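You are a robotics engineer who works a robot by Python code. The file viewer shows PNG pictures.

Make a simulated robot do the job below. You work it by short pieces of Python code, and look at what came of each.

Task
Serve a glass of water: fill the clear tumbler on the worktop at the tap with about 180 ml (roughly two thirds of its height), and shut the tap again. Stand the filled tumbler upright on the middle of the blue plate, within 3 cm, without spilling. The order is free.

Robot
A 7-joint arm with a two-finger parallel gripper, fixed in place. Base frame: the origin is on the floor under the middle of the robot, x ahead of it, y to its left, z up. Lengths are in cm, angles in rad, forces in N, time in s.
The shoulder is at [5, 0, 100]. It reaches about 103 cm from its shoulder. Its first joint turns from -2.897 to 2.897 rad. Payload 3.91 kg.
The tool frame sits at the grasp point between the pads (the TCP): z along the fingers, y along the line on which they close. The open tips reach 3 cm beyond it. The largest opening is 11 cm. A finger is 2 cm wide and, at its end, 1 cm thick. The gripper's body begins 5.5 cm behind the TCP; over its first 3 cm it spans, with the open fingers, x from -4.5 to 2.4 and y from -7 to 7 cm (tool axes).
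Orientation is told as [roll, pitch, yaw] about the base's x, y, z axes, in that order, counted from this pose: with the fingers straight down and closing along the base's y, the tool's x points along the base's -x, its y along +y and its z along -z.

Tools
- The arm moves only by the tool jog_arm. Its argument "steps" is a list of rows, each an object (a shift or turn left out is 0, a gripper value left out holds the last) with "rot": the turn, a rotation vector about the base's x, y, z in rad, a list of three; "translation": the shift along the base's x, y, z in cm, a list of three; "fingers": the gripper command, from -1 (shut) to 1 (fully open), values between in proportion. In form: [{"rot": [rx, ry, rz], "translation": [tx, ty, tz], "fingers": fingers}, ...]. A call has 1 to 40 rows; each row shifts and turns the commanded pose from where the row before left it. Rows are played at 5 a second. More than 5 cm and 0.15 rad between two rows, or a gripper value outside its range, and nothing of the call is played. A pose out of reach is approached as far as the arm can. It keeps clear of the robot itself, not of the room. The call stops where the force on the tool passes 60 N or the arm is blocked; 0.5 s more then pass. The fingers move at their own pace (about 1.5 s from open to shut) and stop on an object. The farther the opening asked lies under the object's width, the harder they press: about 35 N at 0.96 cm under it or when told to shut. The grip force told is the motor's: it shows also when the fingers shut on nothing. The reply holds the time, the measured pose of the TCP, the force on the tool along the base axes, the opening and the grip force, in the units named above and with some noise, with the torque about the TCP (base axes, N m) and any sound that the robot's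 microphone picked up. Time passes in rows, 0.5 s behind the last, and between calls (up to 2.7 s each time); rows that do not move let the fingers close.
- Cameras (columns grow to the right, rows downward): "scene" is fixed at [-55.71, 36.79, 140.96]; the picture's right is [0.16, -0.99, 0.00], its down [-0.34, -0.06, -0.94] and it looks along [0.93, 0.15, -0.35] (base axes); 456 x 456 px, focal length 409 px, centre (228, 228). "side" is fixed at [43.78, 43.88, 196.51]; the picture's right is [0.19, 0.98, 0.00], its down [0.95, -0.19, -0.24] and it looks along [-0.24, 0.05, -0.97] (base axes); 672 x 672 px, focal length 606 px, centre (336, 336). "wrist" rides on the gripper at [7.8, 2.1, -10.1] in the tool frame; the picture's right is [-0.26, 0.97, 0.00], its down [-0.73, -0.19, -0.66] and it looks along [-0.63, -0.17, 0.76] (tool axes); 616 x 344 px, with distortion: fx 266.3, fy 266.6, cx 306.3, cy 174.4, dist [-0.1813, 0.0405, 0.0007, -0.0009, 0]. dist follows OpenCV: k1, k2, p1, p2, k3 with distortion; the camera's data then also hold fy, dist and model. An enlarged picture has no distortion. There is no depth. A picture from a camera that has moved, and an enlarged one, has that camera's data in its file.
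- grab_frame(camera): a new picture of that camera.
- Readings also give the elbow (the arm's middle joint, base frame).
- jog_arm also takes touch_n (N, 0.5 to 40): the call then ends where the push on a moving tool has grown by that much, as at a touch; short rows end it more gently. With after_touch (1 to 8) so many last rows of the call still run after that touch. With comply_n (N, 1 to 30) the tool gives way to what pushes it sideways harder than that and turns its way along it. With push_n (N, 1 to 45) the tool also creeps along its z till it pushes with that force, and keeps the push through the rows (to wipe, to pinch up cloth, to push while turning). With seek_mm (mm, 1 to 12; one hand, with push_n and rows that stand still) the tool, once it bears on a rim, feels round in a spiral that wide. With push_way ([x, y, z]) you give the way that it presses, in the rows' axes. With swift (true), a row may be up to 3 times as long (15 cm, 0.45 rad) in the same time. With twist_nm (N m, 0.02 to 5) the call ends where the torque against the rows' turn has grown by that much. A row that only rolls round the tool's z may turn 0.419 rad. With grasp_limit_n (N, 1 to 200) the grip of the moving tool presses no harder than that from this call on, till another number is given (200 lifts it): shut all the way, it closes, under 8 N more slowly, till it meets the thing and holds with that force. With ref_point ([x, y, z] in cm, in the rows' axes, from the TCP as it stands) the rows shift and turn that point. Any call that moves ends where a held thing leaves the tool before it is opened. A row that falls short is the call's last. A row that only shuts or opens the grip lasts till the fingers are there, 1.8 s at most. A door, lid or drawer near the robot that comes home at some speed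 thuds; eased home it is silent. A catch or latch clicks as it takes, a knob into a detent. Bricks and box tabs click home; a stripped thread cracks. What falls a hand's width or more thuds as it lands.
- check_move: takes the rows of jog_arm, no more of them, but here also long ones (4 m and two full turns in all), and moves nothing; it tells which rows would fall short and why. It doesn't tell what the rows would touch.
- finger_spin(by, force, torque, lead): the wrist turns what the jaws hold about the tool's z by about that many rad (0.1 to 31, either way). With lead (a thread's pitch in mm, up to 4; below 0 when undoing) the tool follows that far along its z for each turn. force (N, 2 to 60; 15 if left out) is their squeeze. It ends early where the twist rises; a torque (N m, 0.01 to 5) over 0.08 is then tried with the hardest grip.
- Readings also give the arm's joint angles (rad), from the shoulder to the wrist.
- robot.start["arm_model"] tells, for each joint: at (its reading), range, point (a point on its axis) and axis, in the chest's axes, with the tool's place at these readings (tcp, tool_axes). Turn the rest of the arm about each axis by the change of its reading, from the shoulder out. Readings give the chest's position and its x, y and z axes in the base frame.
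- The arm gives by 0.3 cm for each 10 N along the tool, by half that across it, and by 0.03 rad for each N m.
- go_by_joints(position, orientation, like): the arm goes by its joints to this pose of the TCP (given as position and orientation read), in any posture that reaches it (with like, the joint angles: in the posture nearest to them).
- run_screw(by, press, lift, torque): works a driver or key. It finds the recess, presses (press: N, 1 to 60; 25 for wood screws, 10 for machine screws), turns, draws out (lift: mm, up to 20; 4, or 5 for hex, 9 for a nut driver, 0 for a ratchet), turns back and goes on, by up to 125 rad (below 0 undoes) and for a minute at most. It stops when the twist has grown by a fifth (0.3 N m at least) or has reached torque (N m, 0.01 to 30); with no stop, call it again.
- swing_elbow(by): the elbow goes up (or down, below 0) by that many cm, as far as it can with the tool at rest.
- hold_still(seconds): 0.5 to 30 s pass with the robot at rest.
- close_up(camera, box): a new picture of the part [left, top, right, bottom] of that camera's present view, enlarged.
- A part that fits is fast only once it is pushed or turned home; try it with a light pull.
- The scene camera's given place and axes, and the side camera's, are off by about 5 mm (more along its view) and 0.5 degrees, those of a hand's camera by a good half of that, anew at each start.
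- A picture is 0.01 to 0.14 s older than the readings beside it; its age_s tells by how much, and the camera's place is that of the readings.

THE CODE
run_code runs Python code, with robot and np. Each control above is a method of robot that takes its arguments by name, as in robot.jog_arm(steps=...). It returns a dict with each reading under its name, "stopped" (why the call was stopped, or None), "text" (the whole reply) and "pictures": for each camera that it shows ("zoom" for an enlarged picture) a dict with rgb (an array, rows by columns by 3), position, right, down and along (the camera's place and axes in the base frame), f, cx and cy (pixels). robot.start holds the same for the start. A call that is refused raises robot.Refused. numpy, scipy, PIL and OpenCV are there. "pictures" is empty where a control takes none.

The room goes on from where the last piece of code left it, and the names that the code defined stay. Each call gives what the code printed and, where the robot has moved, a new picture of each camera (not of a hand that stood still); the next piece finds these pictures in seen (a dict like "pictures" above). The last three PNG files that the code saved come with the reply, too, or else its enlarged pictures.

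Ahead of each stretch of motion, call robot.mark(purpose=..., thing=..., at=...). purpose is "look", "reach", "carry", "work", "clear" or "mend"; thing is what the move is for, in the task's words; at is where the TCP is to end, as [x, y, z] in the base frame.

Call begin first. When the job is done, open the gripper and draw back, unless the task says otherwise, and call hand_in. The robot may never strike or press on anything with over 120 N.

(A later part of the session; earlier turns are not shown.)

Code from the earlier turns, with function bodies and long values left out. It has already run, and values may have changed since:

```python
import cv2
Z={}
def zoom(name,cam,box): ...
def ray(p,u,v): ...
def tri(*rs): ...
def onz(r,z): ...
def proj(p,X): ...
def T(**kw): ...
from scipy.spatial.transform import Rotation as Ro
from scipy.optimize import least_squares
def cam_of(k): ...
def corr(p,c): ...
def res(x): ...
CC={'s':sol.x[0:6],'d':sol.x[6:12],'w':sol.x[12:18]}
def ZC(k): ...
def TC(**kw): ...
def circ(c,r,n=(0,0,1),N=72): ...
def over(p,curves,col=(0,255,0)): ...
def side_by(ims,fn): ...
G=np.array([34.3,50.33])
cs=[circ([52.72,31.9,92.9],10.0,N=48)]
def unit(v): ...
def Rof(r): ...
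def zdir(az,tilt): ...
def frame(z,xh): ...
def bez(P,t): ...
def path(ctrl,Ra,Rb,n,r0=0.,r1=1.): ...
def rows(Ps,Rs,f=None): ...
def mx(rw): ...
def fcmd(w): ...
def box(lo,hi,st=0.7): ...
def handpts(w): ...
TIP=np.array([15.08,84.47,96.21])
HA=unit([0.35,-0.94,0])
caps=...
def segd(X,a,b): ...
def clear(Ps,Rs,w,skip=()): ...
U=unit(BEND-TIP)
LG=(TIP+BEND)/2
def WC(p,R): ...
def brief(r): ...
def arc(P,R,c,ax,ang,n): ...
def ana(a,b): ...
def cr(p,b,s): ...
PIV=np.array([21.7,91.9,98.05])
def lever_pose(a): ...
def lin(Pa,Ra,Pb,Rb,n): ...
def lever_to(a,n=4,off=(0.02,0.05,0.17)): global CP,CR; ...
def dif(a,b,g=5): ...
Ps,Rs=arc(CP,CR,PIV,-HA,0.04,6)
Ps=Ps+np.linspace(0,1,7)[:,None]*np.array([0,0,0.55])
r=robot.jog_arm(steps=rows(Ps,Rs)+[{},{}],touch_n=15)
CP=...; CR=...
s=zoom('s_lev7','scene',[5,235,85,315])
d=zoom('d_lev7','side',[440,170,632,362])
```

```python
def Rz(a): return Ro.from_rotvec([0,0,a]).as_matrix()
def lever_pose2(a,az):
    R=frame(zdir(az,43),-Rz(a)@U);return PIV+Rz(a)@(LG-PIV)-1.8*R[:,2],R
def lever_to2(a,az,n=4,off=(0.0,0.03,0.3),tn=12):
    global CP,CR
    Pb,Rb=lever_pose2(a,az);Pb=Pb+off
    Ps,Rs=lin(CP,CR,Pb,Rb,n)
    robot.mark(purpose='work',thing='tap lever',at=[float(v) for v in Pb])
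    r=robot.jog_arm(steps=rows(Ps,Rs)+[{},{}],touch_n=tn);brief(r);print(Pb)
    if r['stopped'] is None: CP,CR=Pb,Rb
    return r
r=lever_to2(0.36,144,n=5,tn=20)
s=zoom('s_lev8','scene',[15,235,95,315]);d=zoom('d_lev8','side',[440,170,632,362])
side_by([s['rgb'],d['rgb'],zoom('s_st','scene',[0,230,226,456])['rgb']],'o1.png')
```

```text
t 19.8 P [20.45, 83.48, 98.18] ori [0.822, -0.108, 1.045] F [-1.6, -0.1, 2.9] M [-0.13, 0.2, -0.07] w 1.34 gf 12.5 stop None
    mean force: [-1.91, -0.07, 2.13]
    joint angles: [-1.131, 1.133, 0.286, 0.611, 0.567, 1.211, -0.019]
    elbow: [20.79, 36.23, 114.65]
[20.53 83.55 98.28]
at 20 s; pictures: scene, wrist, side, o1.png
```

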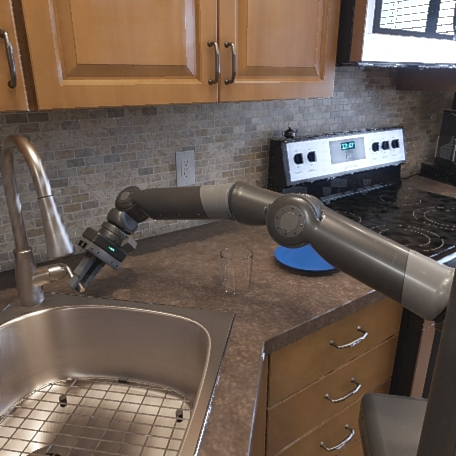

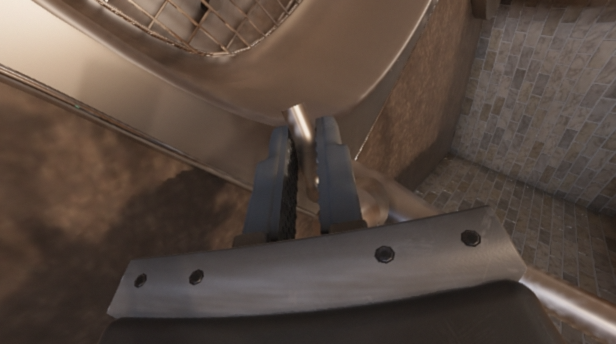

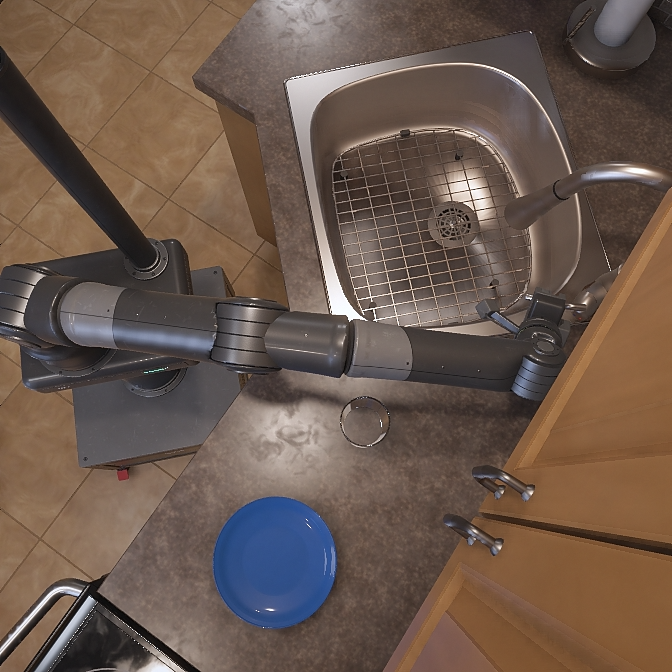

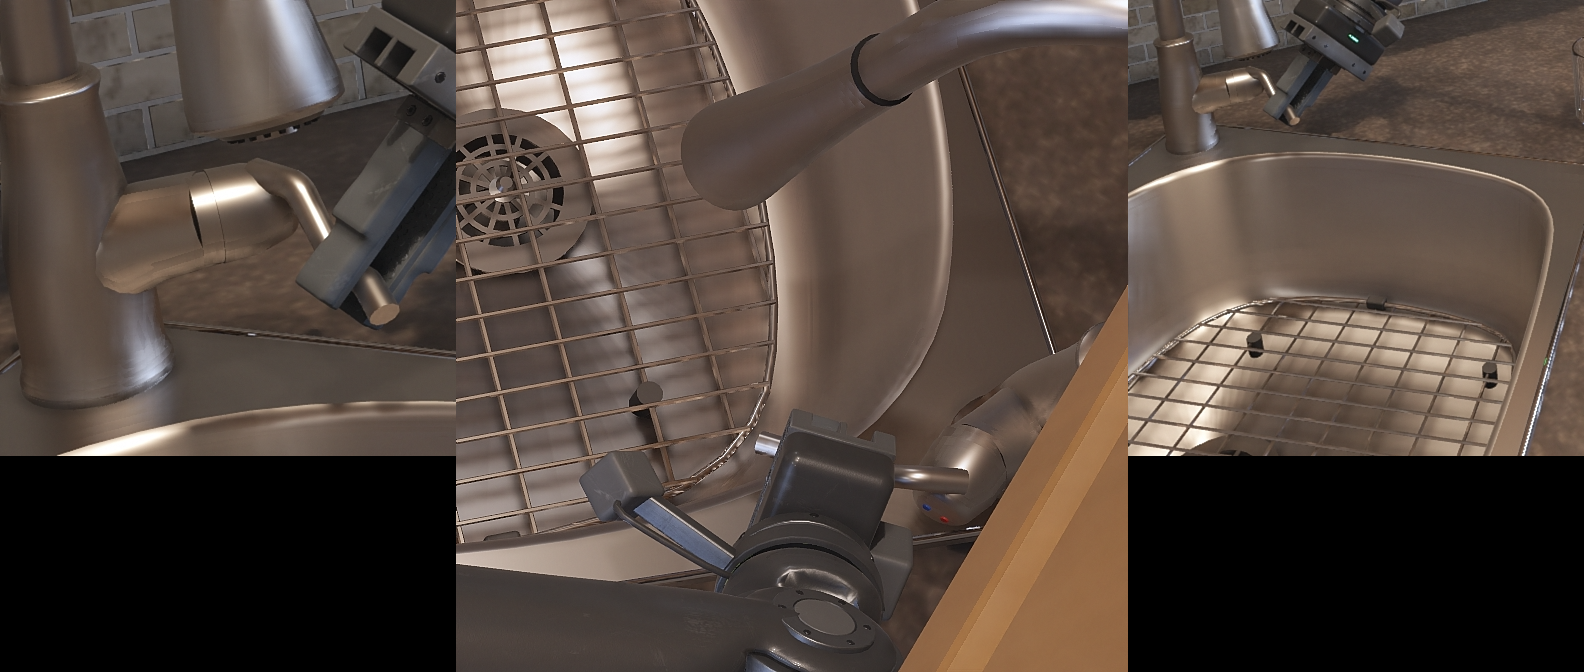

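```python
ims=[]
tips={'s_lev':(354,353),'s_lev2':(358,352),'s_lev3':(375,346),'s_lev4':(390,341),'s_lev5':(405,335),'s_lev6':(423,326),'s_lev7':(424,322),'s_lev8':(385,315)}
for k,(u,v) in tips.items():
    im=cr(Z[k],(u-22,v-22,u+22,v+22),4);cv2.line(im,(88,0),(88,175),(0,255,0),1);cv2.line(im,(0,88),(175,88),(0,255,0),1);ims.append(im)
side_by(ims,'o1.png')
rad=np.linalg.norm((TIP-PIV)[:2])
for k,uv in tips.items():
    f=lambda x: proj(ZC(k),PIV+Rz(x[0])@(TIP-PIV)+[0,0,x[1]])[0]-uv
    print(k,np.round(least_squares(f,[0.1,0]).x,3).tolist())
print(TC(s_lev8=(385,315),d_lev8=(302,442)))
```

```text
s_lev [-0.003, -0.052]
s_lev2 [0.012, -0.064]
s_lev3 [0.078, -0.058]
s_lev4 [0.138, -0.086]
s_lev5 [0.2, -0.094]
s_lev6 [0.28, -0.061]
s_lev7 [0.287, 0.083]
s_lev8 [0.371, -0.011]
(array([18.19, 82.54, 96.22]), [0.01, 0.01])
at 20 s; pictures: o1.png
```

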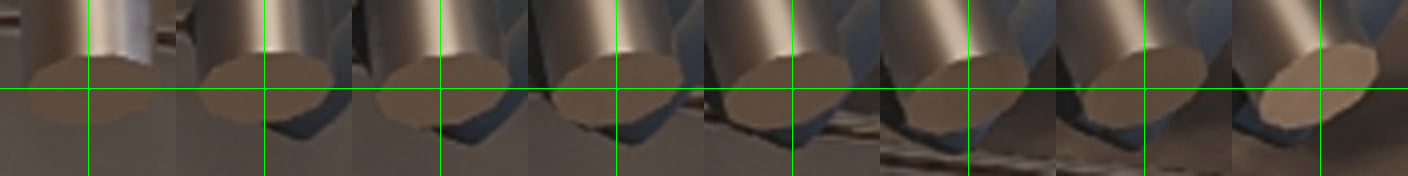

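```python
def lever_pose3(a,b,az):
    P,R=lever_pose2(a,az);Q=Ro.from_rotvec(-HA*b).as_matrix();return PIV+Q@(P-PIV),Q@R
OFF=np.array([0,0.05,0.3])
def torque(r):
    F=np.array(r.get('mean force',r['ft_force']));t=np.cross((np.array(r['position'])-PIV)/100,-F)-np.array(r['moment']);return 'lift %.2f swing %.2f'%(t@-HA,t[2])
e=0.5-0.5*np.cos(np.linspace(0,np.pi,9))[1:]
seq=[(0.36*(1-x),0.005,144-16*x) for x in e]+[(0,b,128) for b in (0.03,0.06,0.09,0.12)]
PR=[lever_pose3(*s) for s in seq]
Ps=np.array([CP]+[p+OFF for p,_ in PR]);Rs=np.array([CR]+[q for _,q in PR])
robot.mark(purpose='work',thing='tap lever',at=[float(v) for v in Ps[-1]])
r=robot.jog_arm(steps=rows(Ps,Rs)+[{},{},{}],touch_n=22);brief(r);print(Ps[-1],torque(r))
if r['stopped'] is None: CP,CR=Ps[-1],Rs[-1]
s=zoom('s_lev9','scene',[5,235,85,315]);d=zoom('d_lev9','side',[440,170,632,362])
side_by([s['rgb'],d['rgb'],zoom('s_st','scene',[0,230,226,456])['rgb']],'o1.png')
```

```text
t 23.0 P [18.07, 84.59, 98.38] ori [0.854, 0.041, 0.725] F [4.2, -2.6, -9.4] M [-0.17, 0.04, -0.11] w 1.15 gf 9.3 stop None
    mean force: [3.27, -3.16, -9.52]
    joint angles: [-1.154, 1.016, 0.26, 0.848, 0.648, 0.949, 0.243]
    elbow: [19.37, 35.17, 118.75]
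[17.77 84.6  99.03] lift 0.46 swing -0.24
at 25 s; pictures: scene, wrist, side, o1.png
```

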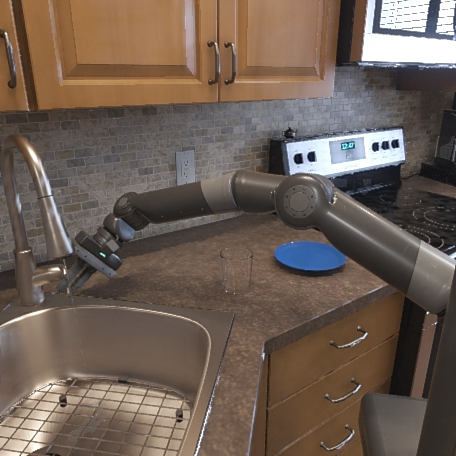

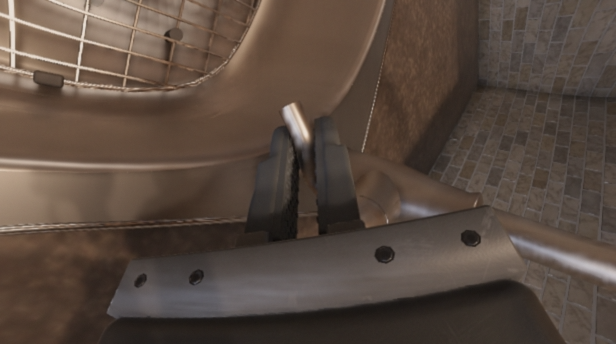

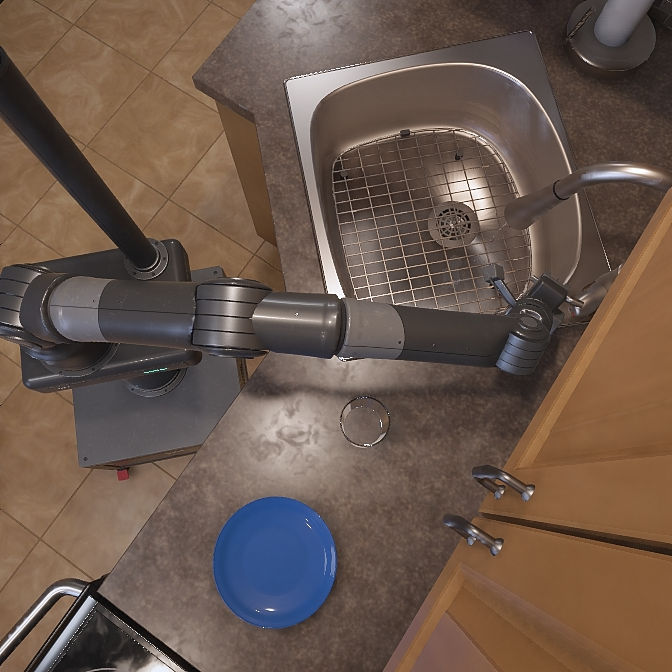

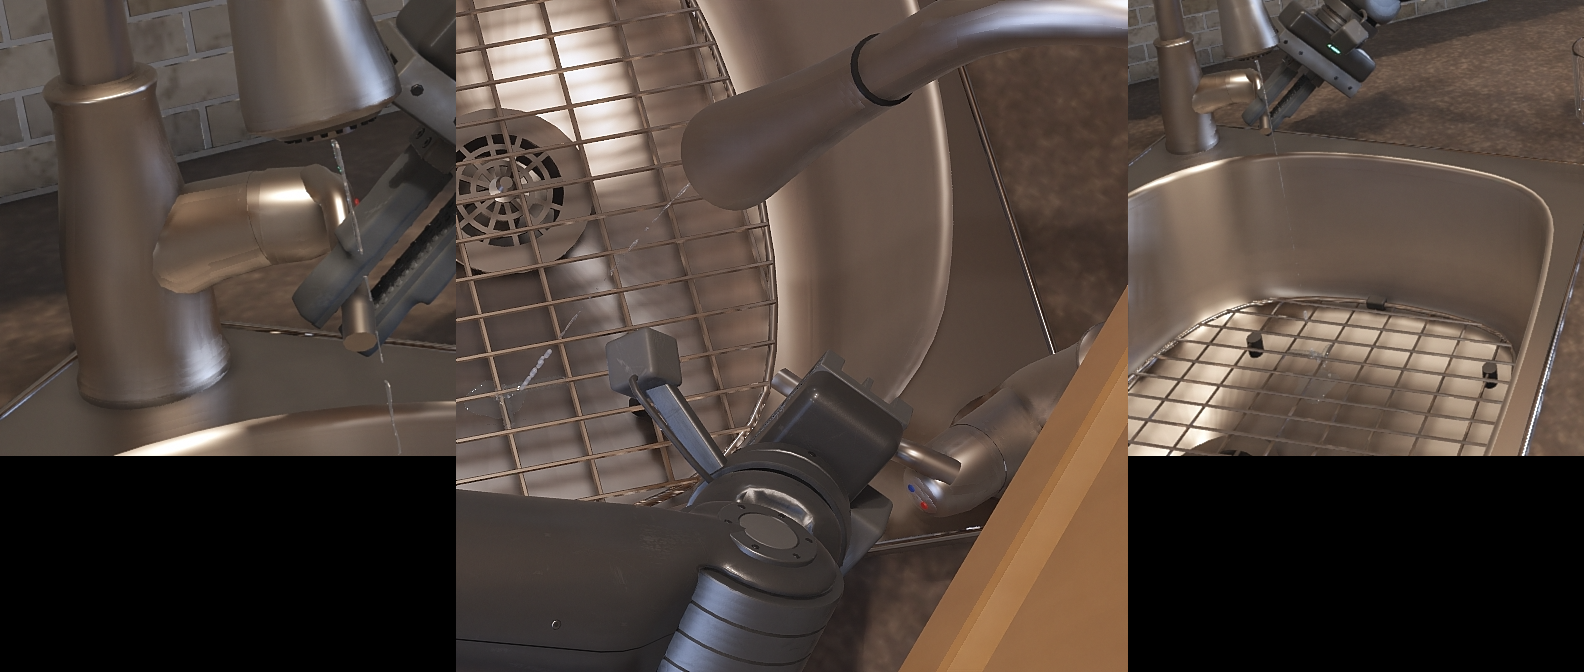

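```python
def lever_state(*kuv):
    def f(x):
        X=PIV+Ro.from_rotvec(-HA*x[1]).as_matrix()@Rz(x[0])@(TIP+[0,0,-0.05]-PIV)
        return np.concatenate([proj(ZC(k),X)[0]-uv for k,uv in kuv])
    return np.round(least_squares(f,[0.,0]).x,3).tolist()
print(lever_state(('s_lev9',(359,341))))
rr=robot.close_up(camera='scene',box=[30,245,106,321]);Z['s_w1']=rr['pictures']['zoom'];print(rr['text'][:300])
def line_plane(k,uv1,uv2):
    o,d1=ray(ZC(k),*uv1);_,d2=ray(ZC(k),*uv2);return o,unit(np.cross(d1,d2))
o,n=line_plane('s_lev9',(335,140),(398,445))
for uv in((232,186),(178,245),(121,315),(92,352),(55,400)):
    a,dv=ray(ZC('d_lev9'),*uv);print(a+dv*((o-a)@n)/(dv@n))
side_by([cr(Z['s_lev9'],(280,100,440,456),2),cr(Z['s_w1'],(130,40,300,420),2),cr(Z['d_lev9'],(0,150,280,450),2.4)],'o1.png')
```

```text
[0.024, 0.053]
6.00 times; it has an f, cx and cy of its own
[  7.97  79.02 105.76]
[ 7.58 78.44 98.32]
[ 7.31 77.83 88.47]
[ 7.19 77.49 82.61]
[ 7.04 77.03 74.14]
at 29 s; pictures: o1.png
```

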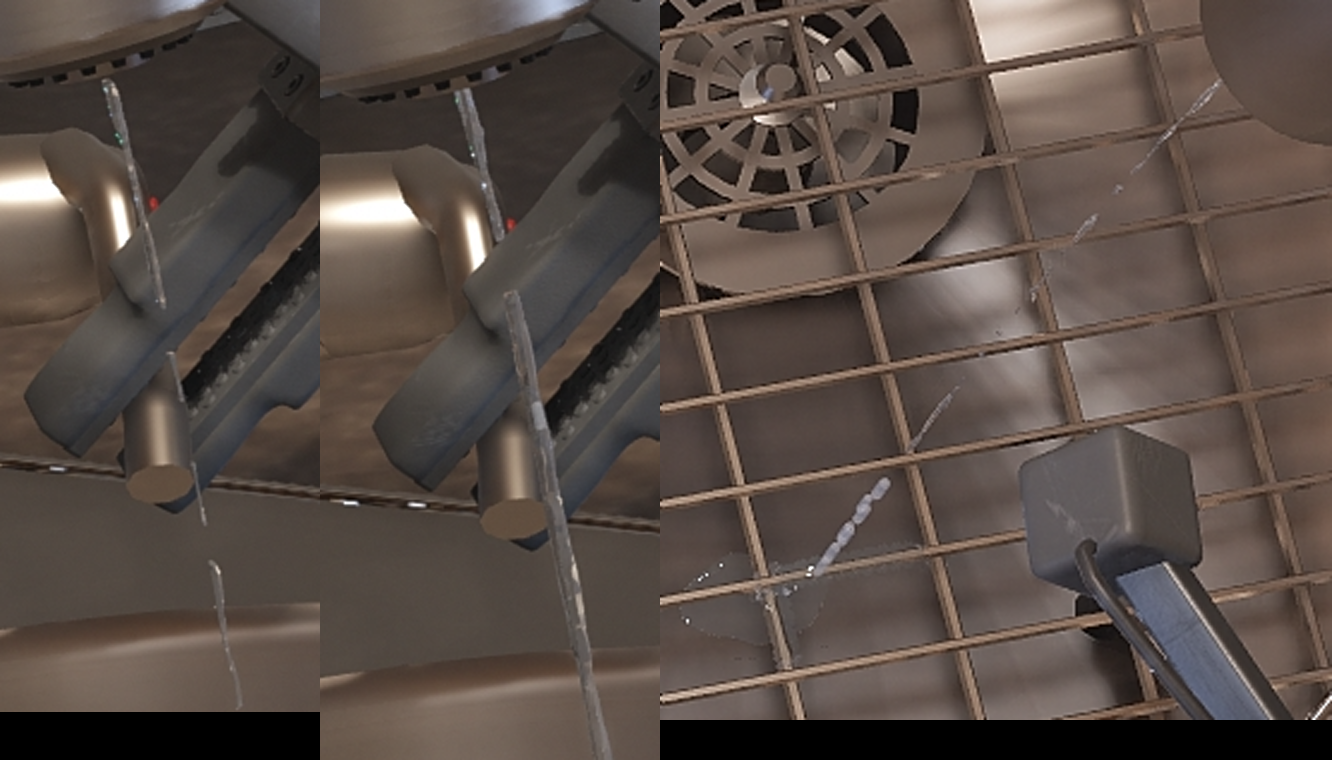

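```python
Pb=CP+[-0.05,0.0,0.25]
Ps,Rs=lin(CP,CR,Pb,CR,3)
robot.mark(purpose='work',thing='tap lever',at=[float(v) for v in Pb])
r=robot.jog_arm(steps=rows(Ps,Rs)+[{},{}]);brief(r);print(torque(r));CP=Pb
s=zoom('s_lev10','scene',[5,235,85,315])
side_by([s['rgb'],zoom('s_st','scene',[0,230,226,456])['rgb']],'o1.png')
# plan the way to the tumbler
def gframe(az,tilt=33): return frame(zdir(az,tilt),[0,0,-1])
def gpose(xy,dz,az):
    R=gframe(az);return np.array([xy[0],xy[1],97.4+dz])-1.2*R[:,2],R
PG,RG=gpose(G,0,62)
preG=PG-7*zdir(62,50)
def glassclear(Ps,Rs,ws,g=G,top=100.2):
    o=[]
    for P,R,w in zip(Ps,Rs,ws):
        X=np.vstack(list(handpts(w).values()))@R.T+P
        o.append(np.hypot(np.maximum(np.linalg.norm(X[:,:2]-g,axis=1)-4,0),np.maximum(X[:,2]-top,0)).min())
    return np.round(o,1)
Ps,Rs=path([CP,CP-16*CR[:,2],np.array([26,52,116.]),preG-12*zdir(62,50),preG],CR,RG,20,0.15,0.95)
ws=np.r_[[4]*7,np.linspace(5,11,6),[11]*8]
print(mx(rows(Ps,Rs)),glassclear(Ps,Rs,ws),clear(Ps[:9],Rs[:9],4),clear(Ps[8:],Rs[8:],11))
print(robot.check_move(steps=rows(Ps,Rs)+[{'translation':list(PG-preG)}])['text'])
```

```text
t 30.1 P [18.02, 84.51, 98.41] ori [0.854, 0.043, 0.726] F [5.0, -0.4, -9.7] M [-0.18, 0.08, -0.1] w 1.24 gf 10.6 stop None
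    mean force: [4.14, -1.83, -10.47]
    joint angles: [-1.154, 1.016, 0.26, 0.846, 0.648, 0.951, 0.246]
    elbow: [19.37, 35.17, 118.75]
lift 0.48 swing -0.27
(np.float64(4.113072459073252), np.float64(0.1219139838538188)) [17.1 17.1 17.1 17.  16.8 15.6 14.1 13.  11.7 10.4  9.6  6.9  6.3  6.8
  6.8  6.6  5.6  4.4  3.4  2.8  2.6] {'spout': (3.6, 'cam', 0), 'neck': (10.4, 'body', 4), 'tapbody': (5.6, 'fing', 0), 'hub': (4.2, 'fing', 1), 'glass': (11.3, 'body', 8), 'top': (3.1, 'fing', 0)} {'spout': (8.1, 'fing', 0), 'neck': (12.9, 'fing', 0), 'tapbody': (17.1, 'fing', 0), 'hub': (16.6, 'fing', 0), 'glass': (2.6, 'fing', 12), 'top': (7.4, 'cam', 12)}
every row is in reach
at 32 s; pictures: scene, wrist, side, o1.png
```

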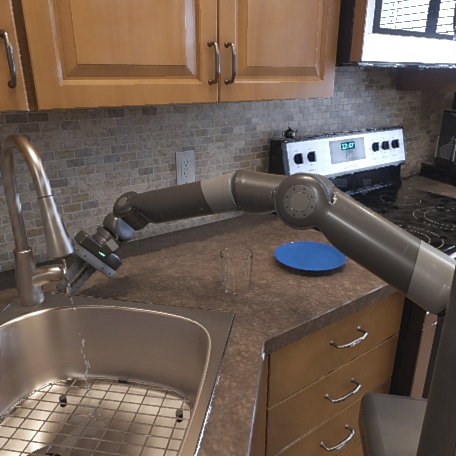

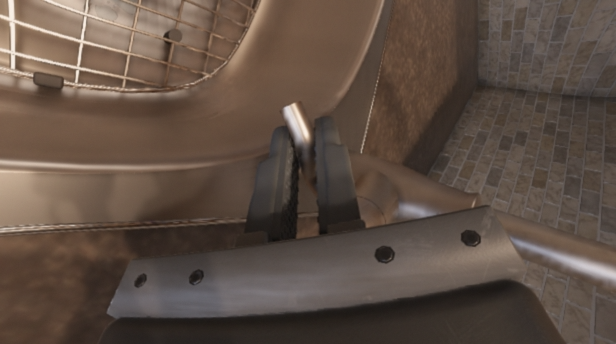

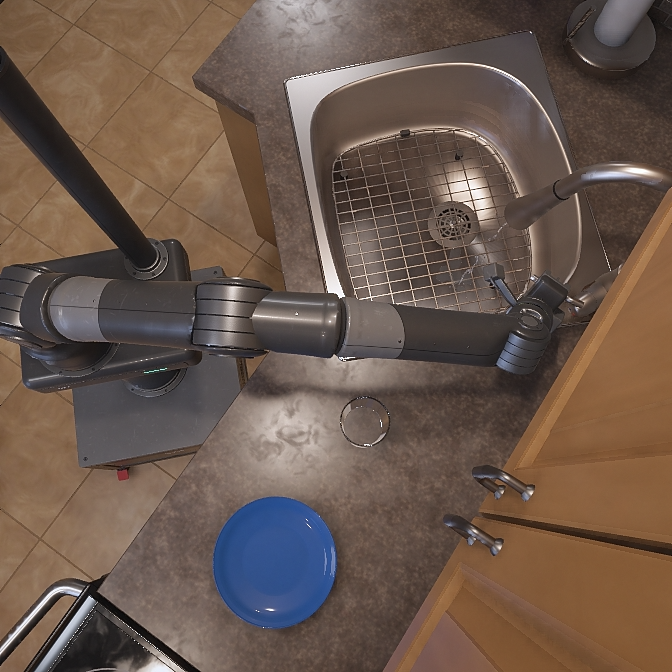

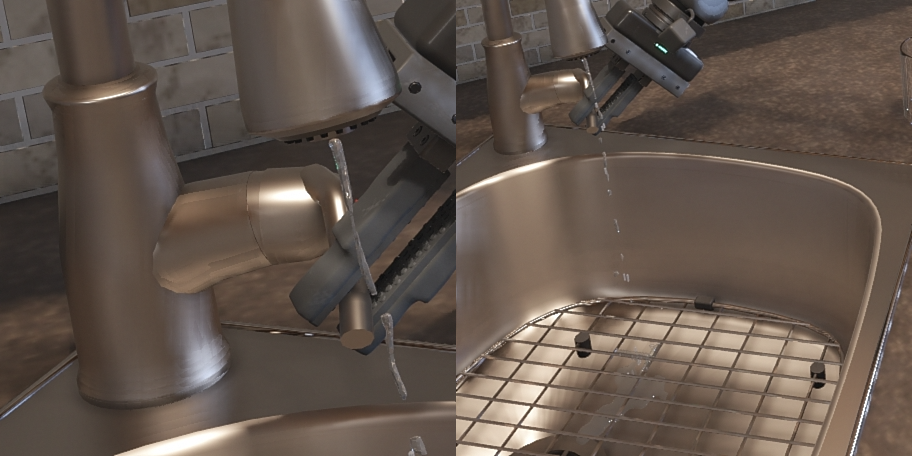

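```python
print(lever_state(('s_lev10',(357,339))))
rw=rows(Ps,Rs,[fcmd(w) for w in ws[1:]])
robot.mark(purpose='clear',thing='tap lever',at=[float(v) for v in CP])
r=robot.jog_arm(steps=[{'fingers':fcmd(4)}]);brief(r)
robot.mark(purpose='reach',thing='clear tumbler',at=[float(v) for v in PG])
r=robot.jog_arm(steps=rw);brief(r);print(preG,Ro.from_matrix(Rof(r)@RG.T).as_rotvec()*1000)
s=zoom('s_lev11','scene',[5,235,85,315])
Z['W2']=r['pictures']['wrist']
cs=[circ([*G,100.2],3.95,N=36),circ([*G,91.1],3.55,N=36)]
side_by([s['rgb'],over(WC(Z['W2'],Rof(r)),cs)],'o1.png')
```

```text
[0.019, 0.066]
t 34.5 P [18.02, 84.53, 98.41] ori [0.855, 0.052, 0.717] F [-0.6, 0.3, 0.7] M [0.01, 0.0, 0.02] w 4.03 gf 0.0 stop None
    mean force: [0.01, -0.5, -0.17]
    joint angles: [-1.155, 1.018, 0.258, 0.843, 0.649, 0.953, 0.258]
    elbow: [19.3, 34.81, 118.69]
t 40.1 P [31.74, 45.5, 103.12] ori [-0.004, -0.99, 1.087] F [0.1, 0.4, 0.0] M [0.0, 0.01, -0.03] w 10.98 gf 0.0 stop None
    joint angles: [-1.501, 0.061, -0.497, 2.365, 2.841, 0.281, -2.873]
    elbow: [7.06, 6.22, 141.69]
[ 31.72  45.47 103.42] [-5.3   0.33  1.55]
Traceback (most recent call last):
  File "code28", line 9, in <module>
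    Z['W2']=r['pictures']['wrist']
            ~~~~~~~~~~~~~^^^^^^^^^
KeyError: 'wrist'
at 41 s; pictures: scene, wrist, side, 090_zoom.png
```

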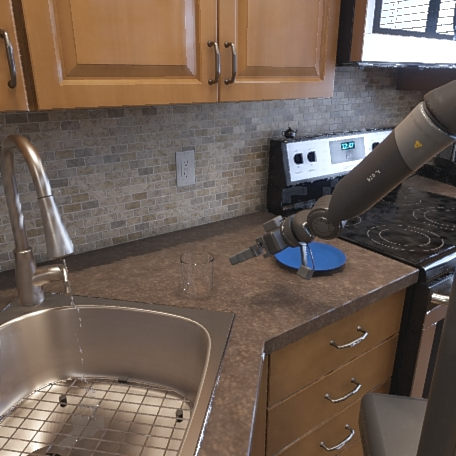

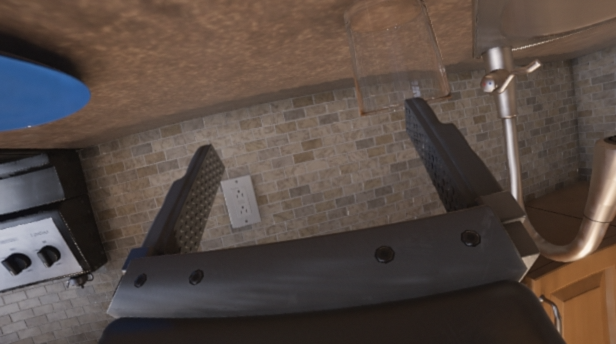

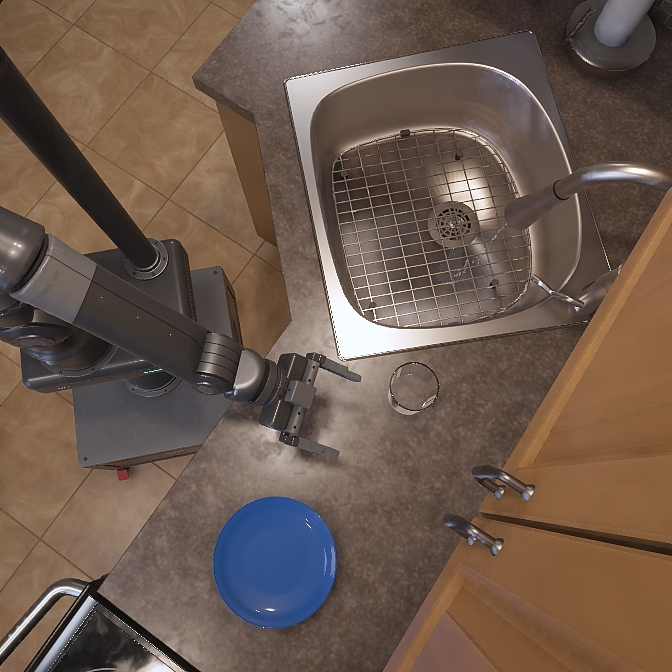

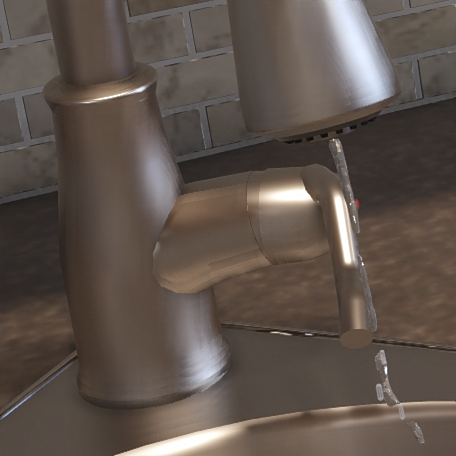

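```python
rlast=r;Z['W2']=seen['wrist']
zoom('s_g2','scene',[160,235,236,311]);zoom('d_g2','side',[358,332,470,444])
G2=onz(ray(ZC('D'),413.7,386.5),100.2)[:2];print(G2)
cs=[circ([*G2,100.2],3.95,N=36),circ([*G2,91.1],3.55,N=36)]
side_by([over(ZC('s_g2'),cs),over(ZC('d_g2'),cs)],'o1.png')
side_by([over(WC(Z['W2'],Rof(rlast)),cs)],'o2.png')
AM=robot.start['arm_model']
def fk(q):
    Tm=np.eye(4);pts=[]
    for i in range(7):
        p=np.array(AM['point'][i]);Q=Ro.from_rotvec(unit(AM['axis'][i])*(q[i]-AM['at'][i])).as_matrix()
        pts.append(Tm[:3,:3]@p+Tm[:3,3]+[0,0,100])
        A=np.eye(4);A[:3,:3]=Q;A[:3,3]=p-Q@p;Tm=Tm@A
    return Tm[:3,:3]@AM['tcp']+Tm[:3,3]+[0,0,100],Tm[:3,:3]@np.array(AM['tool_axes']).T,pts
def ik(P,R,q0):
    def f(q):
        p,Rq,_=fk(q);return np.r_[p-P,30*Ro.from_matrix(Rq@R.T).as_rotvec(),0.05*(q-q0)*[3,3,3,3,1,1,1]]
    return least_squares(f,q0).x
q=np.array(rlast['joint angles']);print(fk(q)[0])
```

```text
[30.39 59.14]
[ 31.78  45.47 103.14]
at 45 s; pictures: o1.png, o2.png
```

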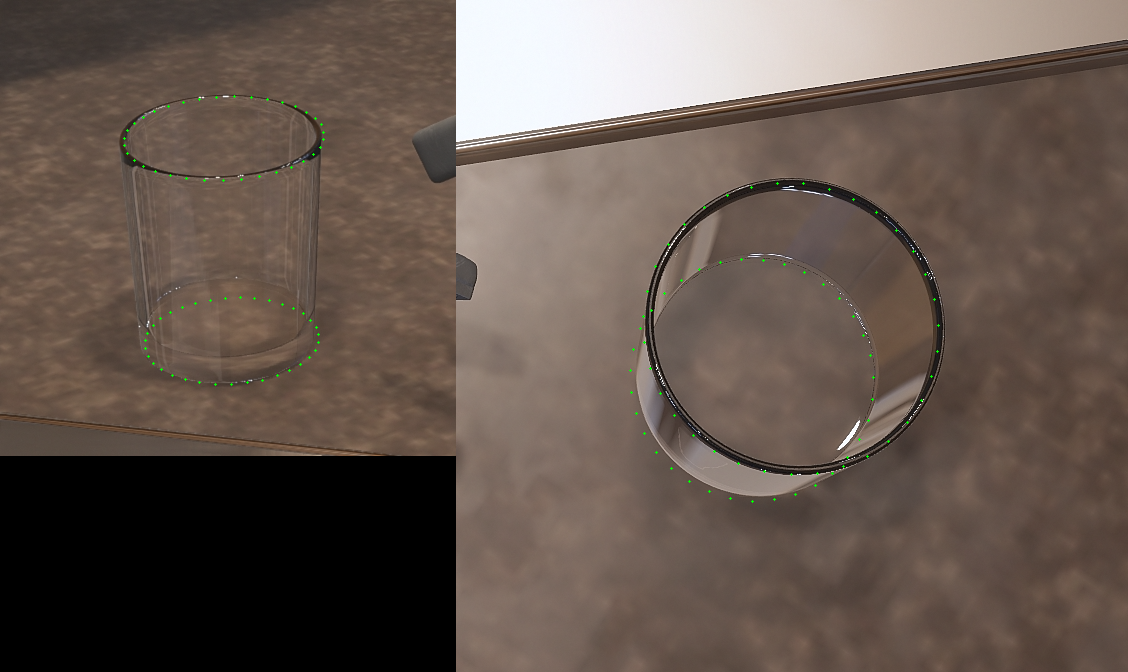

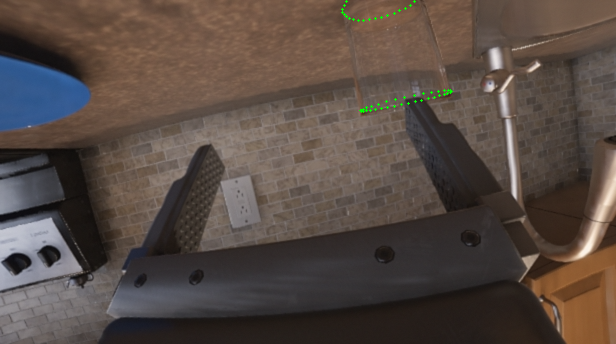

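```python
G=np.array([30.33,59.3]);caps['glass']=(np.array([*G,91.]),np.array([*G,99.]),4.2)
CP=np.array([31.73,45.48,103.15]);CR=RG.copy()
PG,RG=gpose(G,0,95)
PsA,RsA=path([CP,CP+[-1.0,4,-1],PG-6*RG[:,2],PG],CR,RG,12,0,0.6)
print(mx(rows(PsA,RsA)),glassclear(PsA,RsA,[11]*13,G),clear(PsA,RsA,11))
def walk(Ps,Rs,q,every=3):
    for i,(P,R) in enumerate(zip(Ps,Rs)):
        q=ik(P,R,q)
        if i%every==0 or i==len(Ps)-1: print('  ',i,q,fk(q)[2][3])
    return q
q1=walk(PsA,RsA,q)
ST=np.array([7.7,78.3])
PF,RF=gpose(ST,2.0,112)
PsB,RsB=path([PG,PG+[0,0,5],np.array([14,64,101.]),PF],RG,RF,14)
q2=walk(PsB,RsB,q1);print(clear(PsB,RsB,7.8,skip=['glass']))
PP,RP=gpose([52.72,31.9],3,62)
PsC,RsC=path([PF,np.array([14,62,101.]),np.array([40,36,104.]),PP],RF,RP,26)
q3=walk(PsC,RsC,q2,4)
print(robot.check_move(steps=rows(PsA,RsA)+rows(PsB,RsB)+rows(PsC[::2],RsC[::2]))['text'])
```

```text
(np.float64(1.8059229070778957), np.float64(0.12454161958066458)) [5.  5.  4.9 4.5 4.1 3.5 2.8 2.  1.5 1.5 1.5 1.5 1.5] {'spout': (24.8, 'fing', 12), 'neck': (32.5, 'fing', 11), 'tapbody': (32.8, 'fing', 12), 'hub': (26.9, 'fing', 12), 'glass': (1.3, 'fing', 10), 'top': (2.1, 'cam', 12)}
   0 [-1.5   0.06 -0.5   2.37  2.86  0.28 -2.89] [  7.29   5.88 141.73]
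   3 [-1.45  0.12 -0.52  2.32  2.22  0.42 -2.41] [  7.96   8.24 141.29]
   6 [-1.39  0.29 -0.54  2.16  1.81  0.72 -2.21] [  9.67  14.7  139.28]
   9 [-1.4   0.41 -0.51  2.06  1.85  0.75 -2.21] [ 10.23  19.12 137.25]
   12 [-1.41  0.45 -0.5   2.03  1.88  0.75 -2.21] [ 10.37  20.77 136.34]
   0 [-1.41  0.45 -0.5   2.03  1.88  0.75 -2.21] [ 10.37  20.77 136.34]
   3 [-1.43  0.4  -0.48  2.02  1.82  0.71 -2.15] [  9.53  19.28 137.26]
   6 [-1.52  0.4  -0.41  1.98  1.82  0.64 -2.1 ] [  7.53  19.61 137.28]
   9 [-1.6   0.49 -0.34  1.83  1.79  0.58 -2.02] [  5.64  23.24 135.22]
   12 [-1.63  0.61 -0.31  1.64  1.7   0.57 -1.89] [  4.66  27.2  132.26]
   14 [-1.63  0.64 -0.3   1.59  1.67  0.58 -1.85] [  4.53  28.15 131.43]
{'spout': (1.6, 'box', 14), 'neck': (10.6, 'box', 14), 'tapbody': (12.9, 'fing', 14), 'hub': (10.9, 'fing', 14), 'top': (2.1, 'cam', 0)}
   0 [-1.63  0.64 -0.3   1.59  1.67  0.58 -1.85] [  4.53  28.15 131.43]
   4 [-1.63  0.57 -0.31  1.71  1.75  0.55 -1.95] [  4.74  25.76 133.42]
   8 [-1.6   0.4  -0.36  1.98  1.93  0.53 -2.14] [  5.81  19.71 137.3 ]
   12 [-1.51  0.22 -0.46  2.22  2.01  0.54 -2.28] [  7.54  12.51 140.23]
   16 [-1.36  0.13 -0.61  2.33  1.92  0.59 -2.29] [  9.08   8.04 141.23]
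   20 [-1.2   0.19 -0.74  2.29  1.84  0.7  -2.24] [ 11.34   9.01 140.74]
   24 [-1.11  0.29 -0.8   2.22  1.84  0.78 -2.21] [ 14.08  11.9  139.46]
   26 [-1.1   0.31 -0.8   2.21  1.85  0.79 -2.21] [ 14.56  12.41 139.19]
every row is in reach
at 49 s; pictures: scene, wrist, side
```

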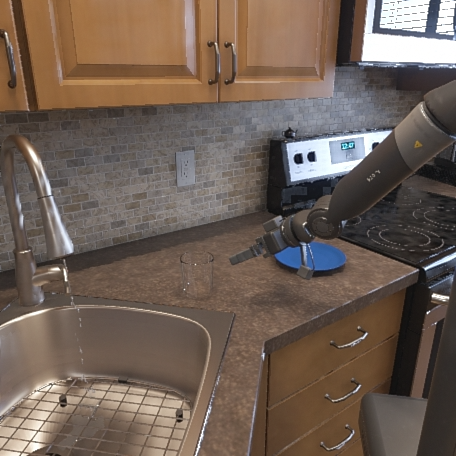

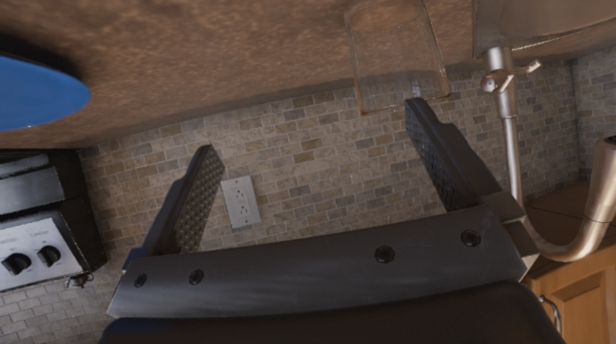

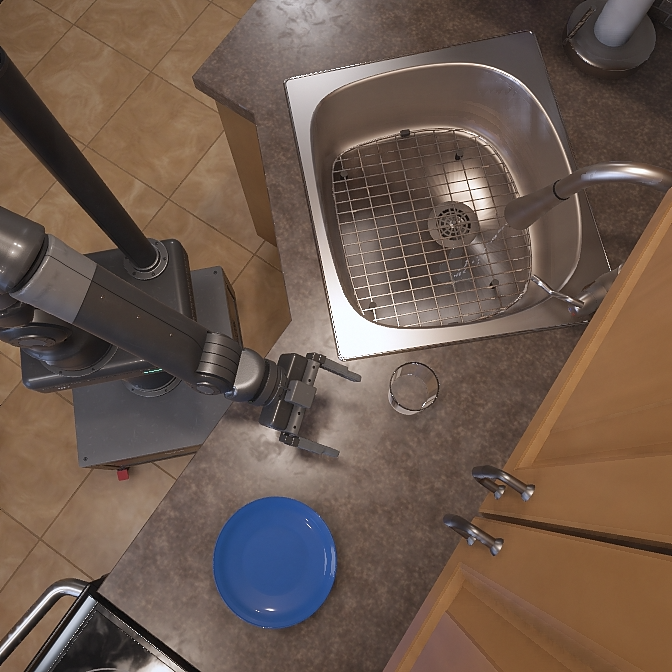

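```python
robot.mark(purpose='reach',thing='clear tumbler',at=[float(v) for v in PG])
r=robot.jog_arm(steps=rows(PsA,RsA,1)+[{},{},{}]);brief(r);print(PG,Ro.from_matrix(Rof(r)@RG.T).as_rotvec()*1000)
CP,CR=PG.copy(),RG.copy()
p=zoom('d_g3','side',[340,315,480,455])
```

```text
t 52.6 P [30.52, 58.37, 97.94] ori [-0.004, -0.996, 1.662] F [-0.3, -0.7, 0.5] M [0.01, 0.0, 0.01] w 10.98 gf 0.0 stop None
    mean force: [0.13, -0.14, -0.03]
    joint angles: [-1.293, 0.428, -0.358, 2.03, 1.876, 0.693, -2.244]
    elbow: [11.95, 19.59, 136.58]
[30.42 58.3  98.05] [ 1.35 -2.06  0.58]
at 54 s; pictures: scene, wrist, side, 097_zoom.png
```

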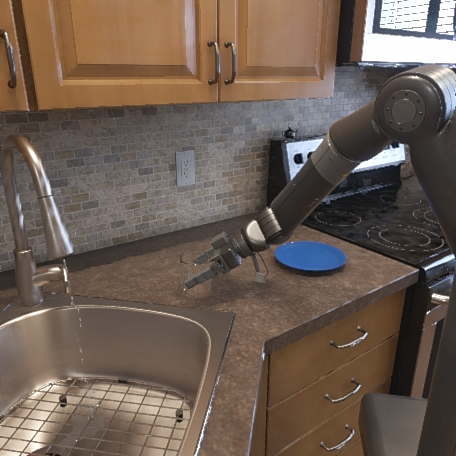

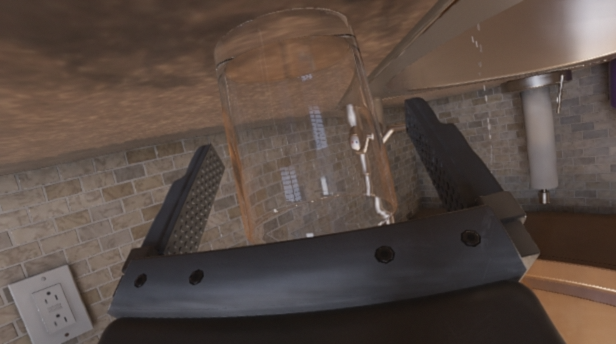

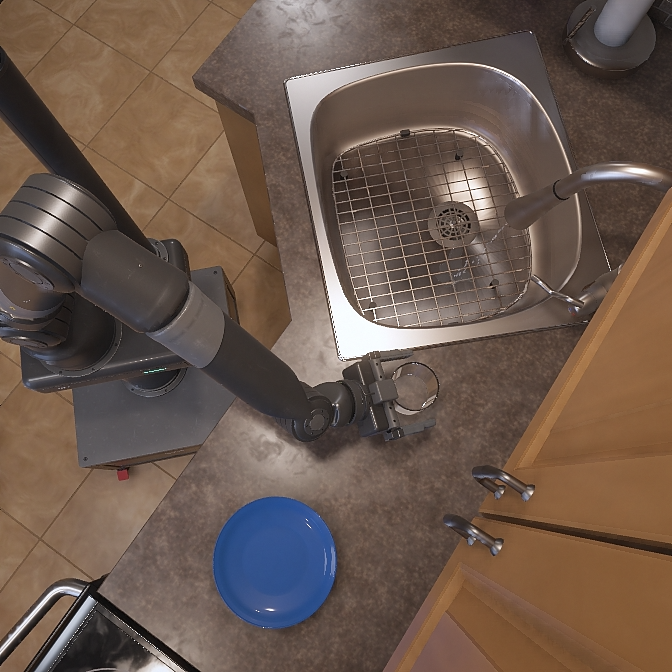

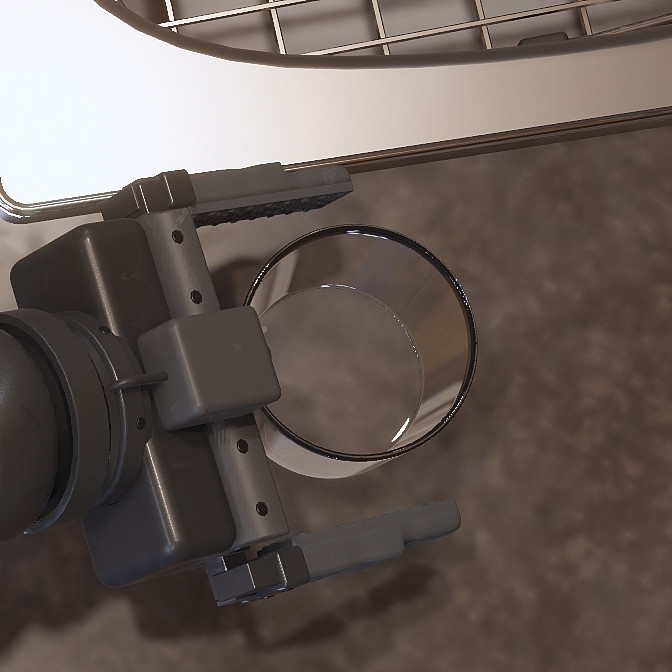

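```python
r=robot.jog_arm(steps=[{'fingers':-1},{},{}],grasp_limit_n=25);brief(r)
assert 7.0<r['grip_width']<8.1 and r['stopped'] is None
PGm,RGm=np.array(r['position']),Rof(r)
GB_t=RGm.T@(np.array([*G,91.1])-PGm);GU_t=RGm.T@np.array([0,0,1.])
ST=np.array([7.5,78.0]);PF,RF=gpose(ST,2.0,112)
PsB,RsB=path([PG,PG+[0,0,6],np.array([13,64,101.]),PF],RG,RF,14,0.1,0.9)
robot.mark(purpose='carry',thing='clear tumbler',at=[float(v) for v in PF])
r=robot.jog_arm(steps=rows(PsB,RsB));brief(r);CP,CR=PF.copy(),RF.copy();rF=r;t_in=r['time']-0.9
robot.mark(purpose='work',thing='fill the tumbler at the tap',at=[float(v) for v in PF])
def look(r,levels=(6.0,)):
    P,R=np.array(r['position']),Rof(r);B=P+R@GB_t;up=R@GU_t
    u,v=proj(ZC('S'),B+4.5*up)[0]
    a=robot.close_up(camera='scene',box=[int(u-38),int(v-38),int(u+38),int(v+38)]);Z['s_f']=a['pictures']['zoom']
    w=robot.grab_frame(camera='wrist');Z['w_f']=w['pictures']['wrist'];print({k:v for k,v in w.items() if k!='pictures'})
    cs=[circ(B+9.1*up,3.95,up,N=30),circ(B,3.55,up,N=30)]+[circ(B+h*up,3.27+0.0534*(h-1.05),N=30) for h in levels]
    side_by([Z['s_f']['rgb'],over(ZC('s_f'),cs),over(WC(Z['w_f'],R),cs)],'o1.png')
look(r)
```

```text
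t 59.2 P [30.54, 58.4, 97.93] ori [-0.005, -0.995, 1.662] F [1.1, -0.7, 1.5] M [0.0, -0.06, 0.01] w 7.64 gf 23.5 stop None
    mean force: [-0.09, -0.09, 0.17]
    joint angles: [-1.292, 0.428, -0.356, 2.03, 1.876, 0.691, -2.244]
    elbow: [12.18, 19.44, 136.53]
t 62.7 P [7.92, 77.04, 100.04] ori [-0.005, -0.991, 1.954] F [0.1, 0.0, -2.5] M [-0.02, -0.03, -0.02] w 7.64 gf 23.8 stop None
    joint angles: [-1.559, 0.621, -0.192, 1.599, 1.63, 0.518, -1.864]
    elbow: [6.1, 27.57, 132.01]
{'stopped': None, 'text': 'taken', 'taken': ''}
at 64 s; pictures: scene, wrist, side, o1.png
```

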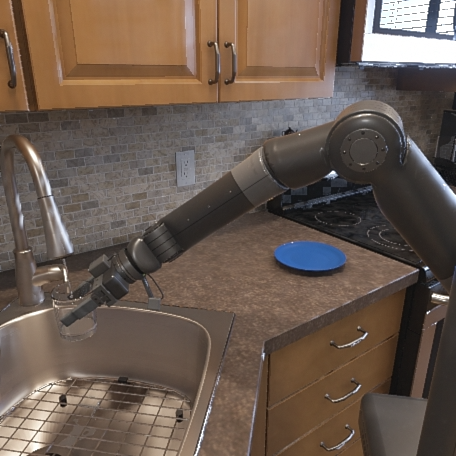

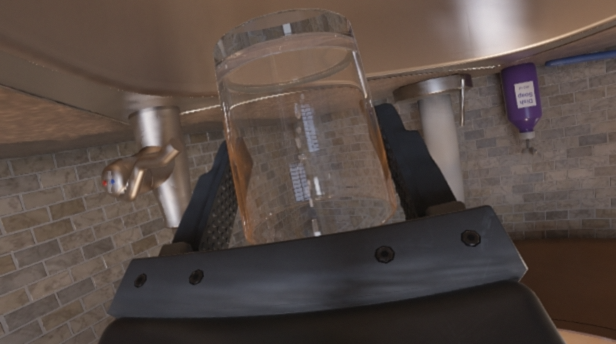

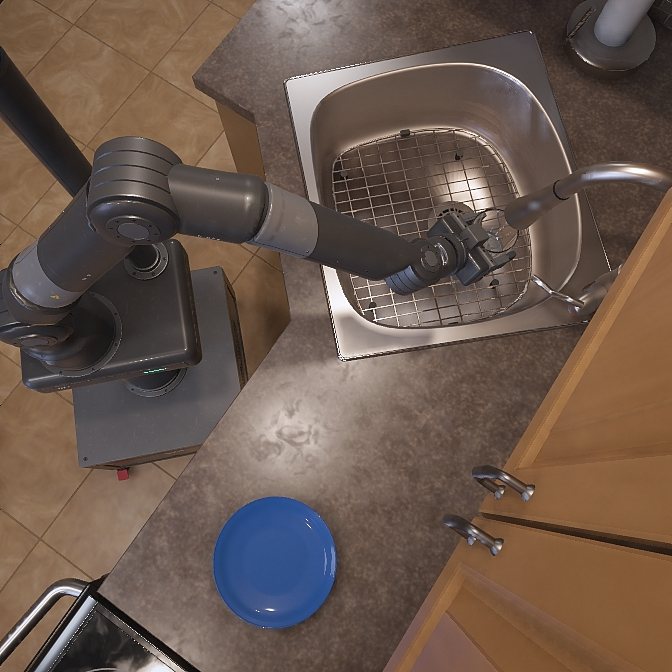

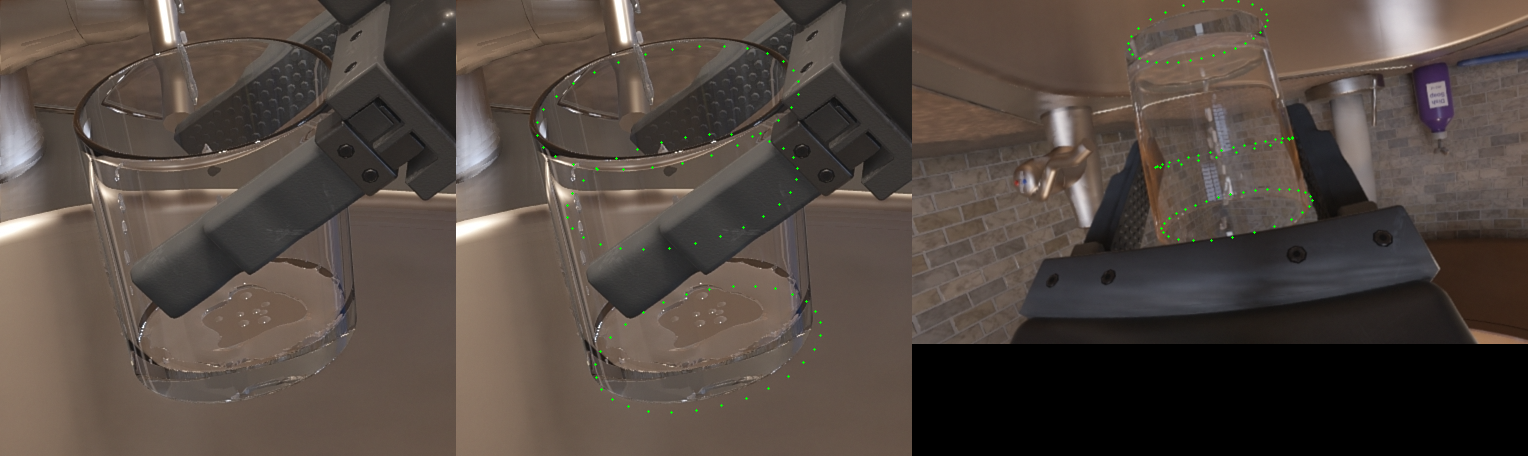

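```python
LOG=[]
def sample(sec):
    r=robot.hold_still(seconds=sec)
    w=robot.close_up(camera='wrist',box=[170,0,450,250])['pictures']['zoom']
    P,R=np.array(r['position']),Rof(r);B=P+R@GB_t
    u,v=proj(ZC('S'),B+[0,0,4.5])[0]
    s=robot.close_up(camera='scene',box=[int(u-38),int(v-38),int(u+38),int(v+38)])['pictures']['zoom']
    LOG.append((r,w,s));print(r['time'],r['mean force'],r['moment'])
    return r,w,s
def ticks(p,B,hs,toward,ins=True):
    im=np.ascontiguousarray(p['rgb']).copy();d=unit(np.r_[(np.array(p['position'])-B)[:2],0])
    for h in hs:
        rr=3.27+0.0534*(h-1.05)
        for a in toward:
            q=proj(p,B+[0,0,h]+rr*(Rz(a)@d))[0].round().astype(int)
            cv2.line(im,(q[0]-3,q[1]),(q[0]+3,q[1]),(0,255,0) if h!=6 else (255,0,0),1)
    return im
def show(r,w,s,fn='o1.png'):
    P,R=np.array(r['position']),Rof(r);B=P+R@GB_t+[0,0,0.25]
    side_by([cv2.resize(ticks(WC(w,R),B,[1.05,2,3,4,5,6,7],[-1.2,0,1.2]),None,fx=1.5,fy=1.5),ticks(corr(s,CC['s']),B,[1.05,2,3,4,5,6,7,9.1],[-0.6,0,0.6])],fn)
show(*sample(2))
```

```text
69.7 [-0.02, 0.03, -3.16] [0.0, -0.01, -0.01]
at 71 s; pictures: scene, wrist, side, o1.png
```

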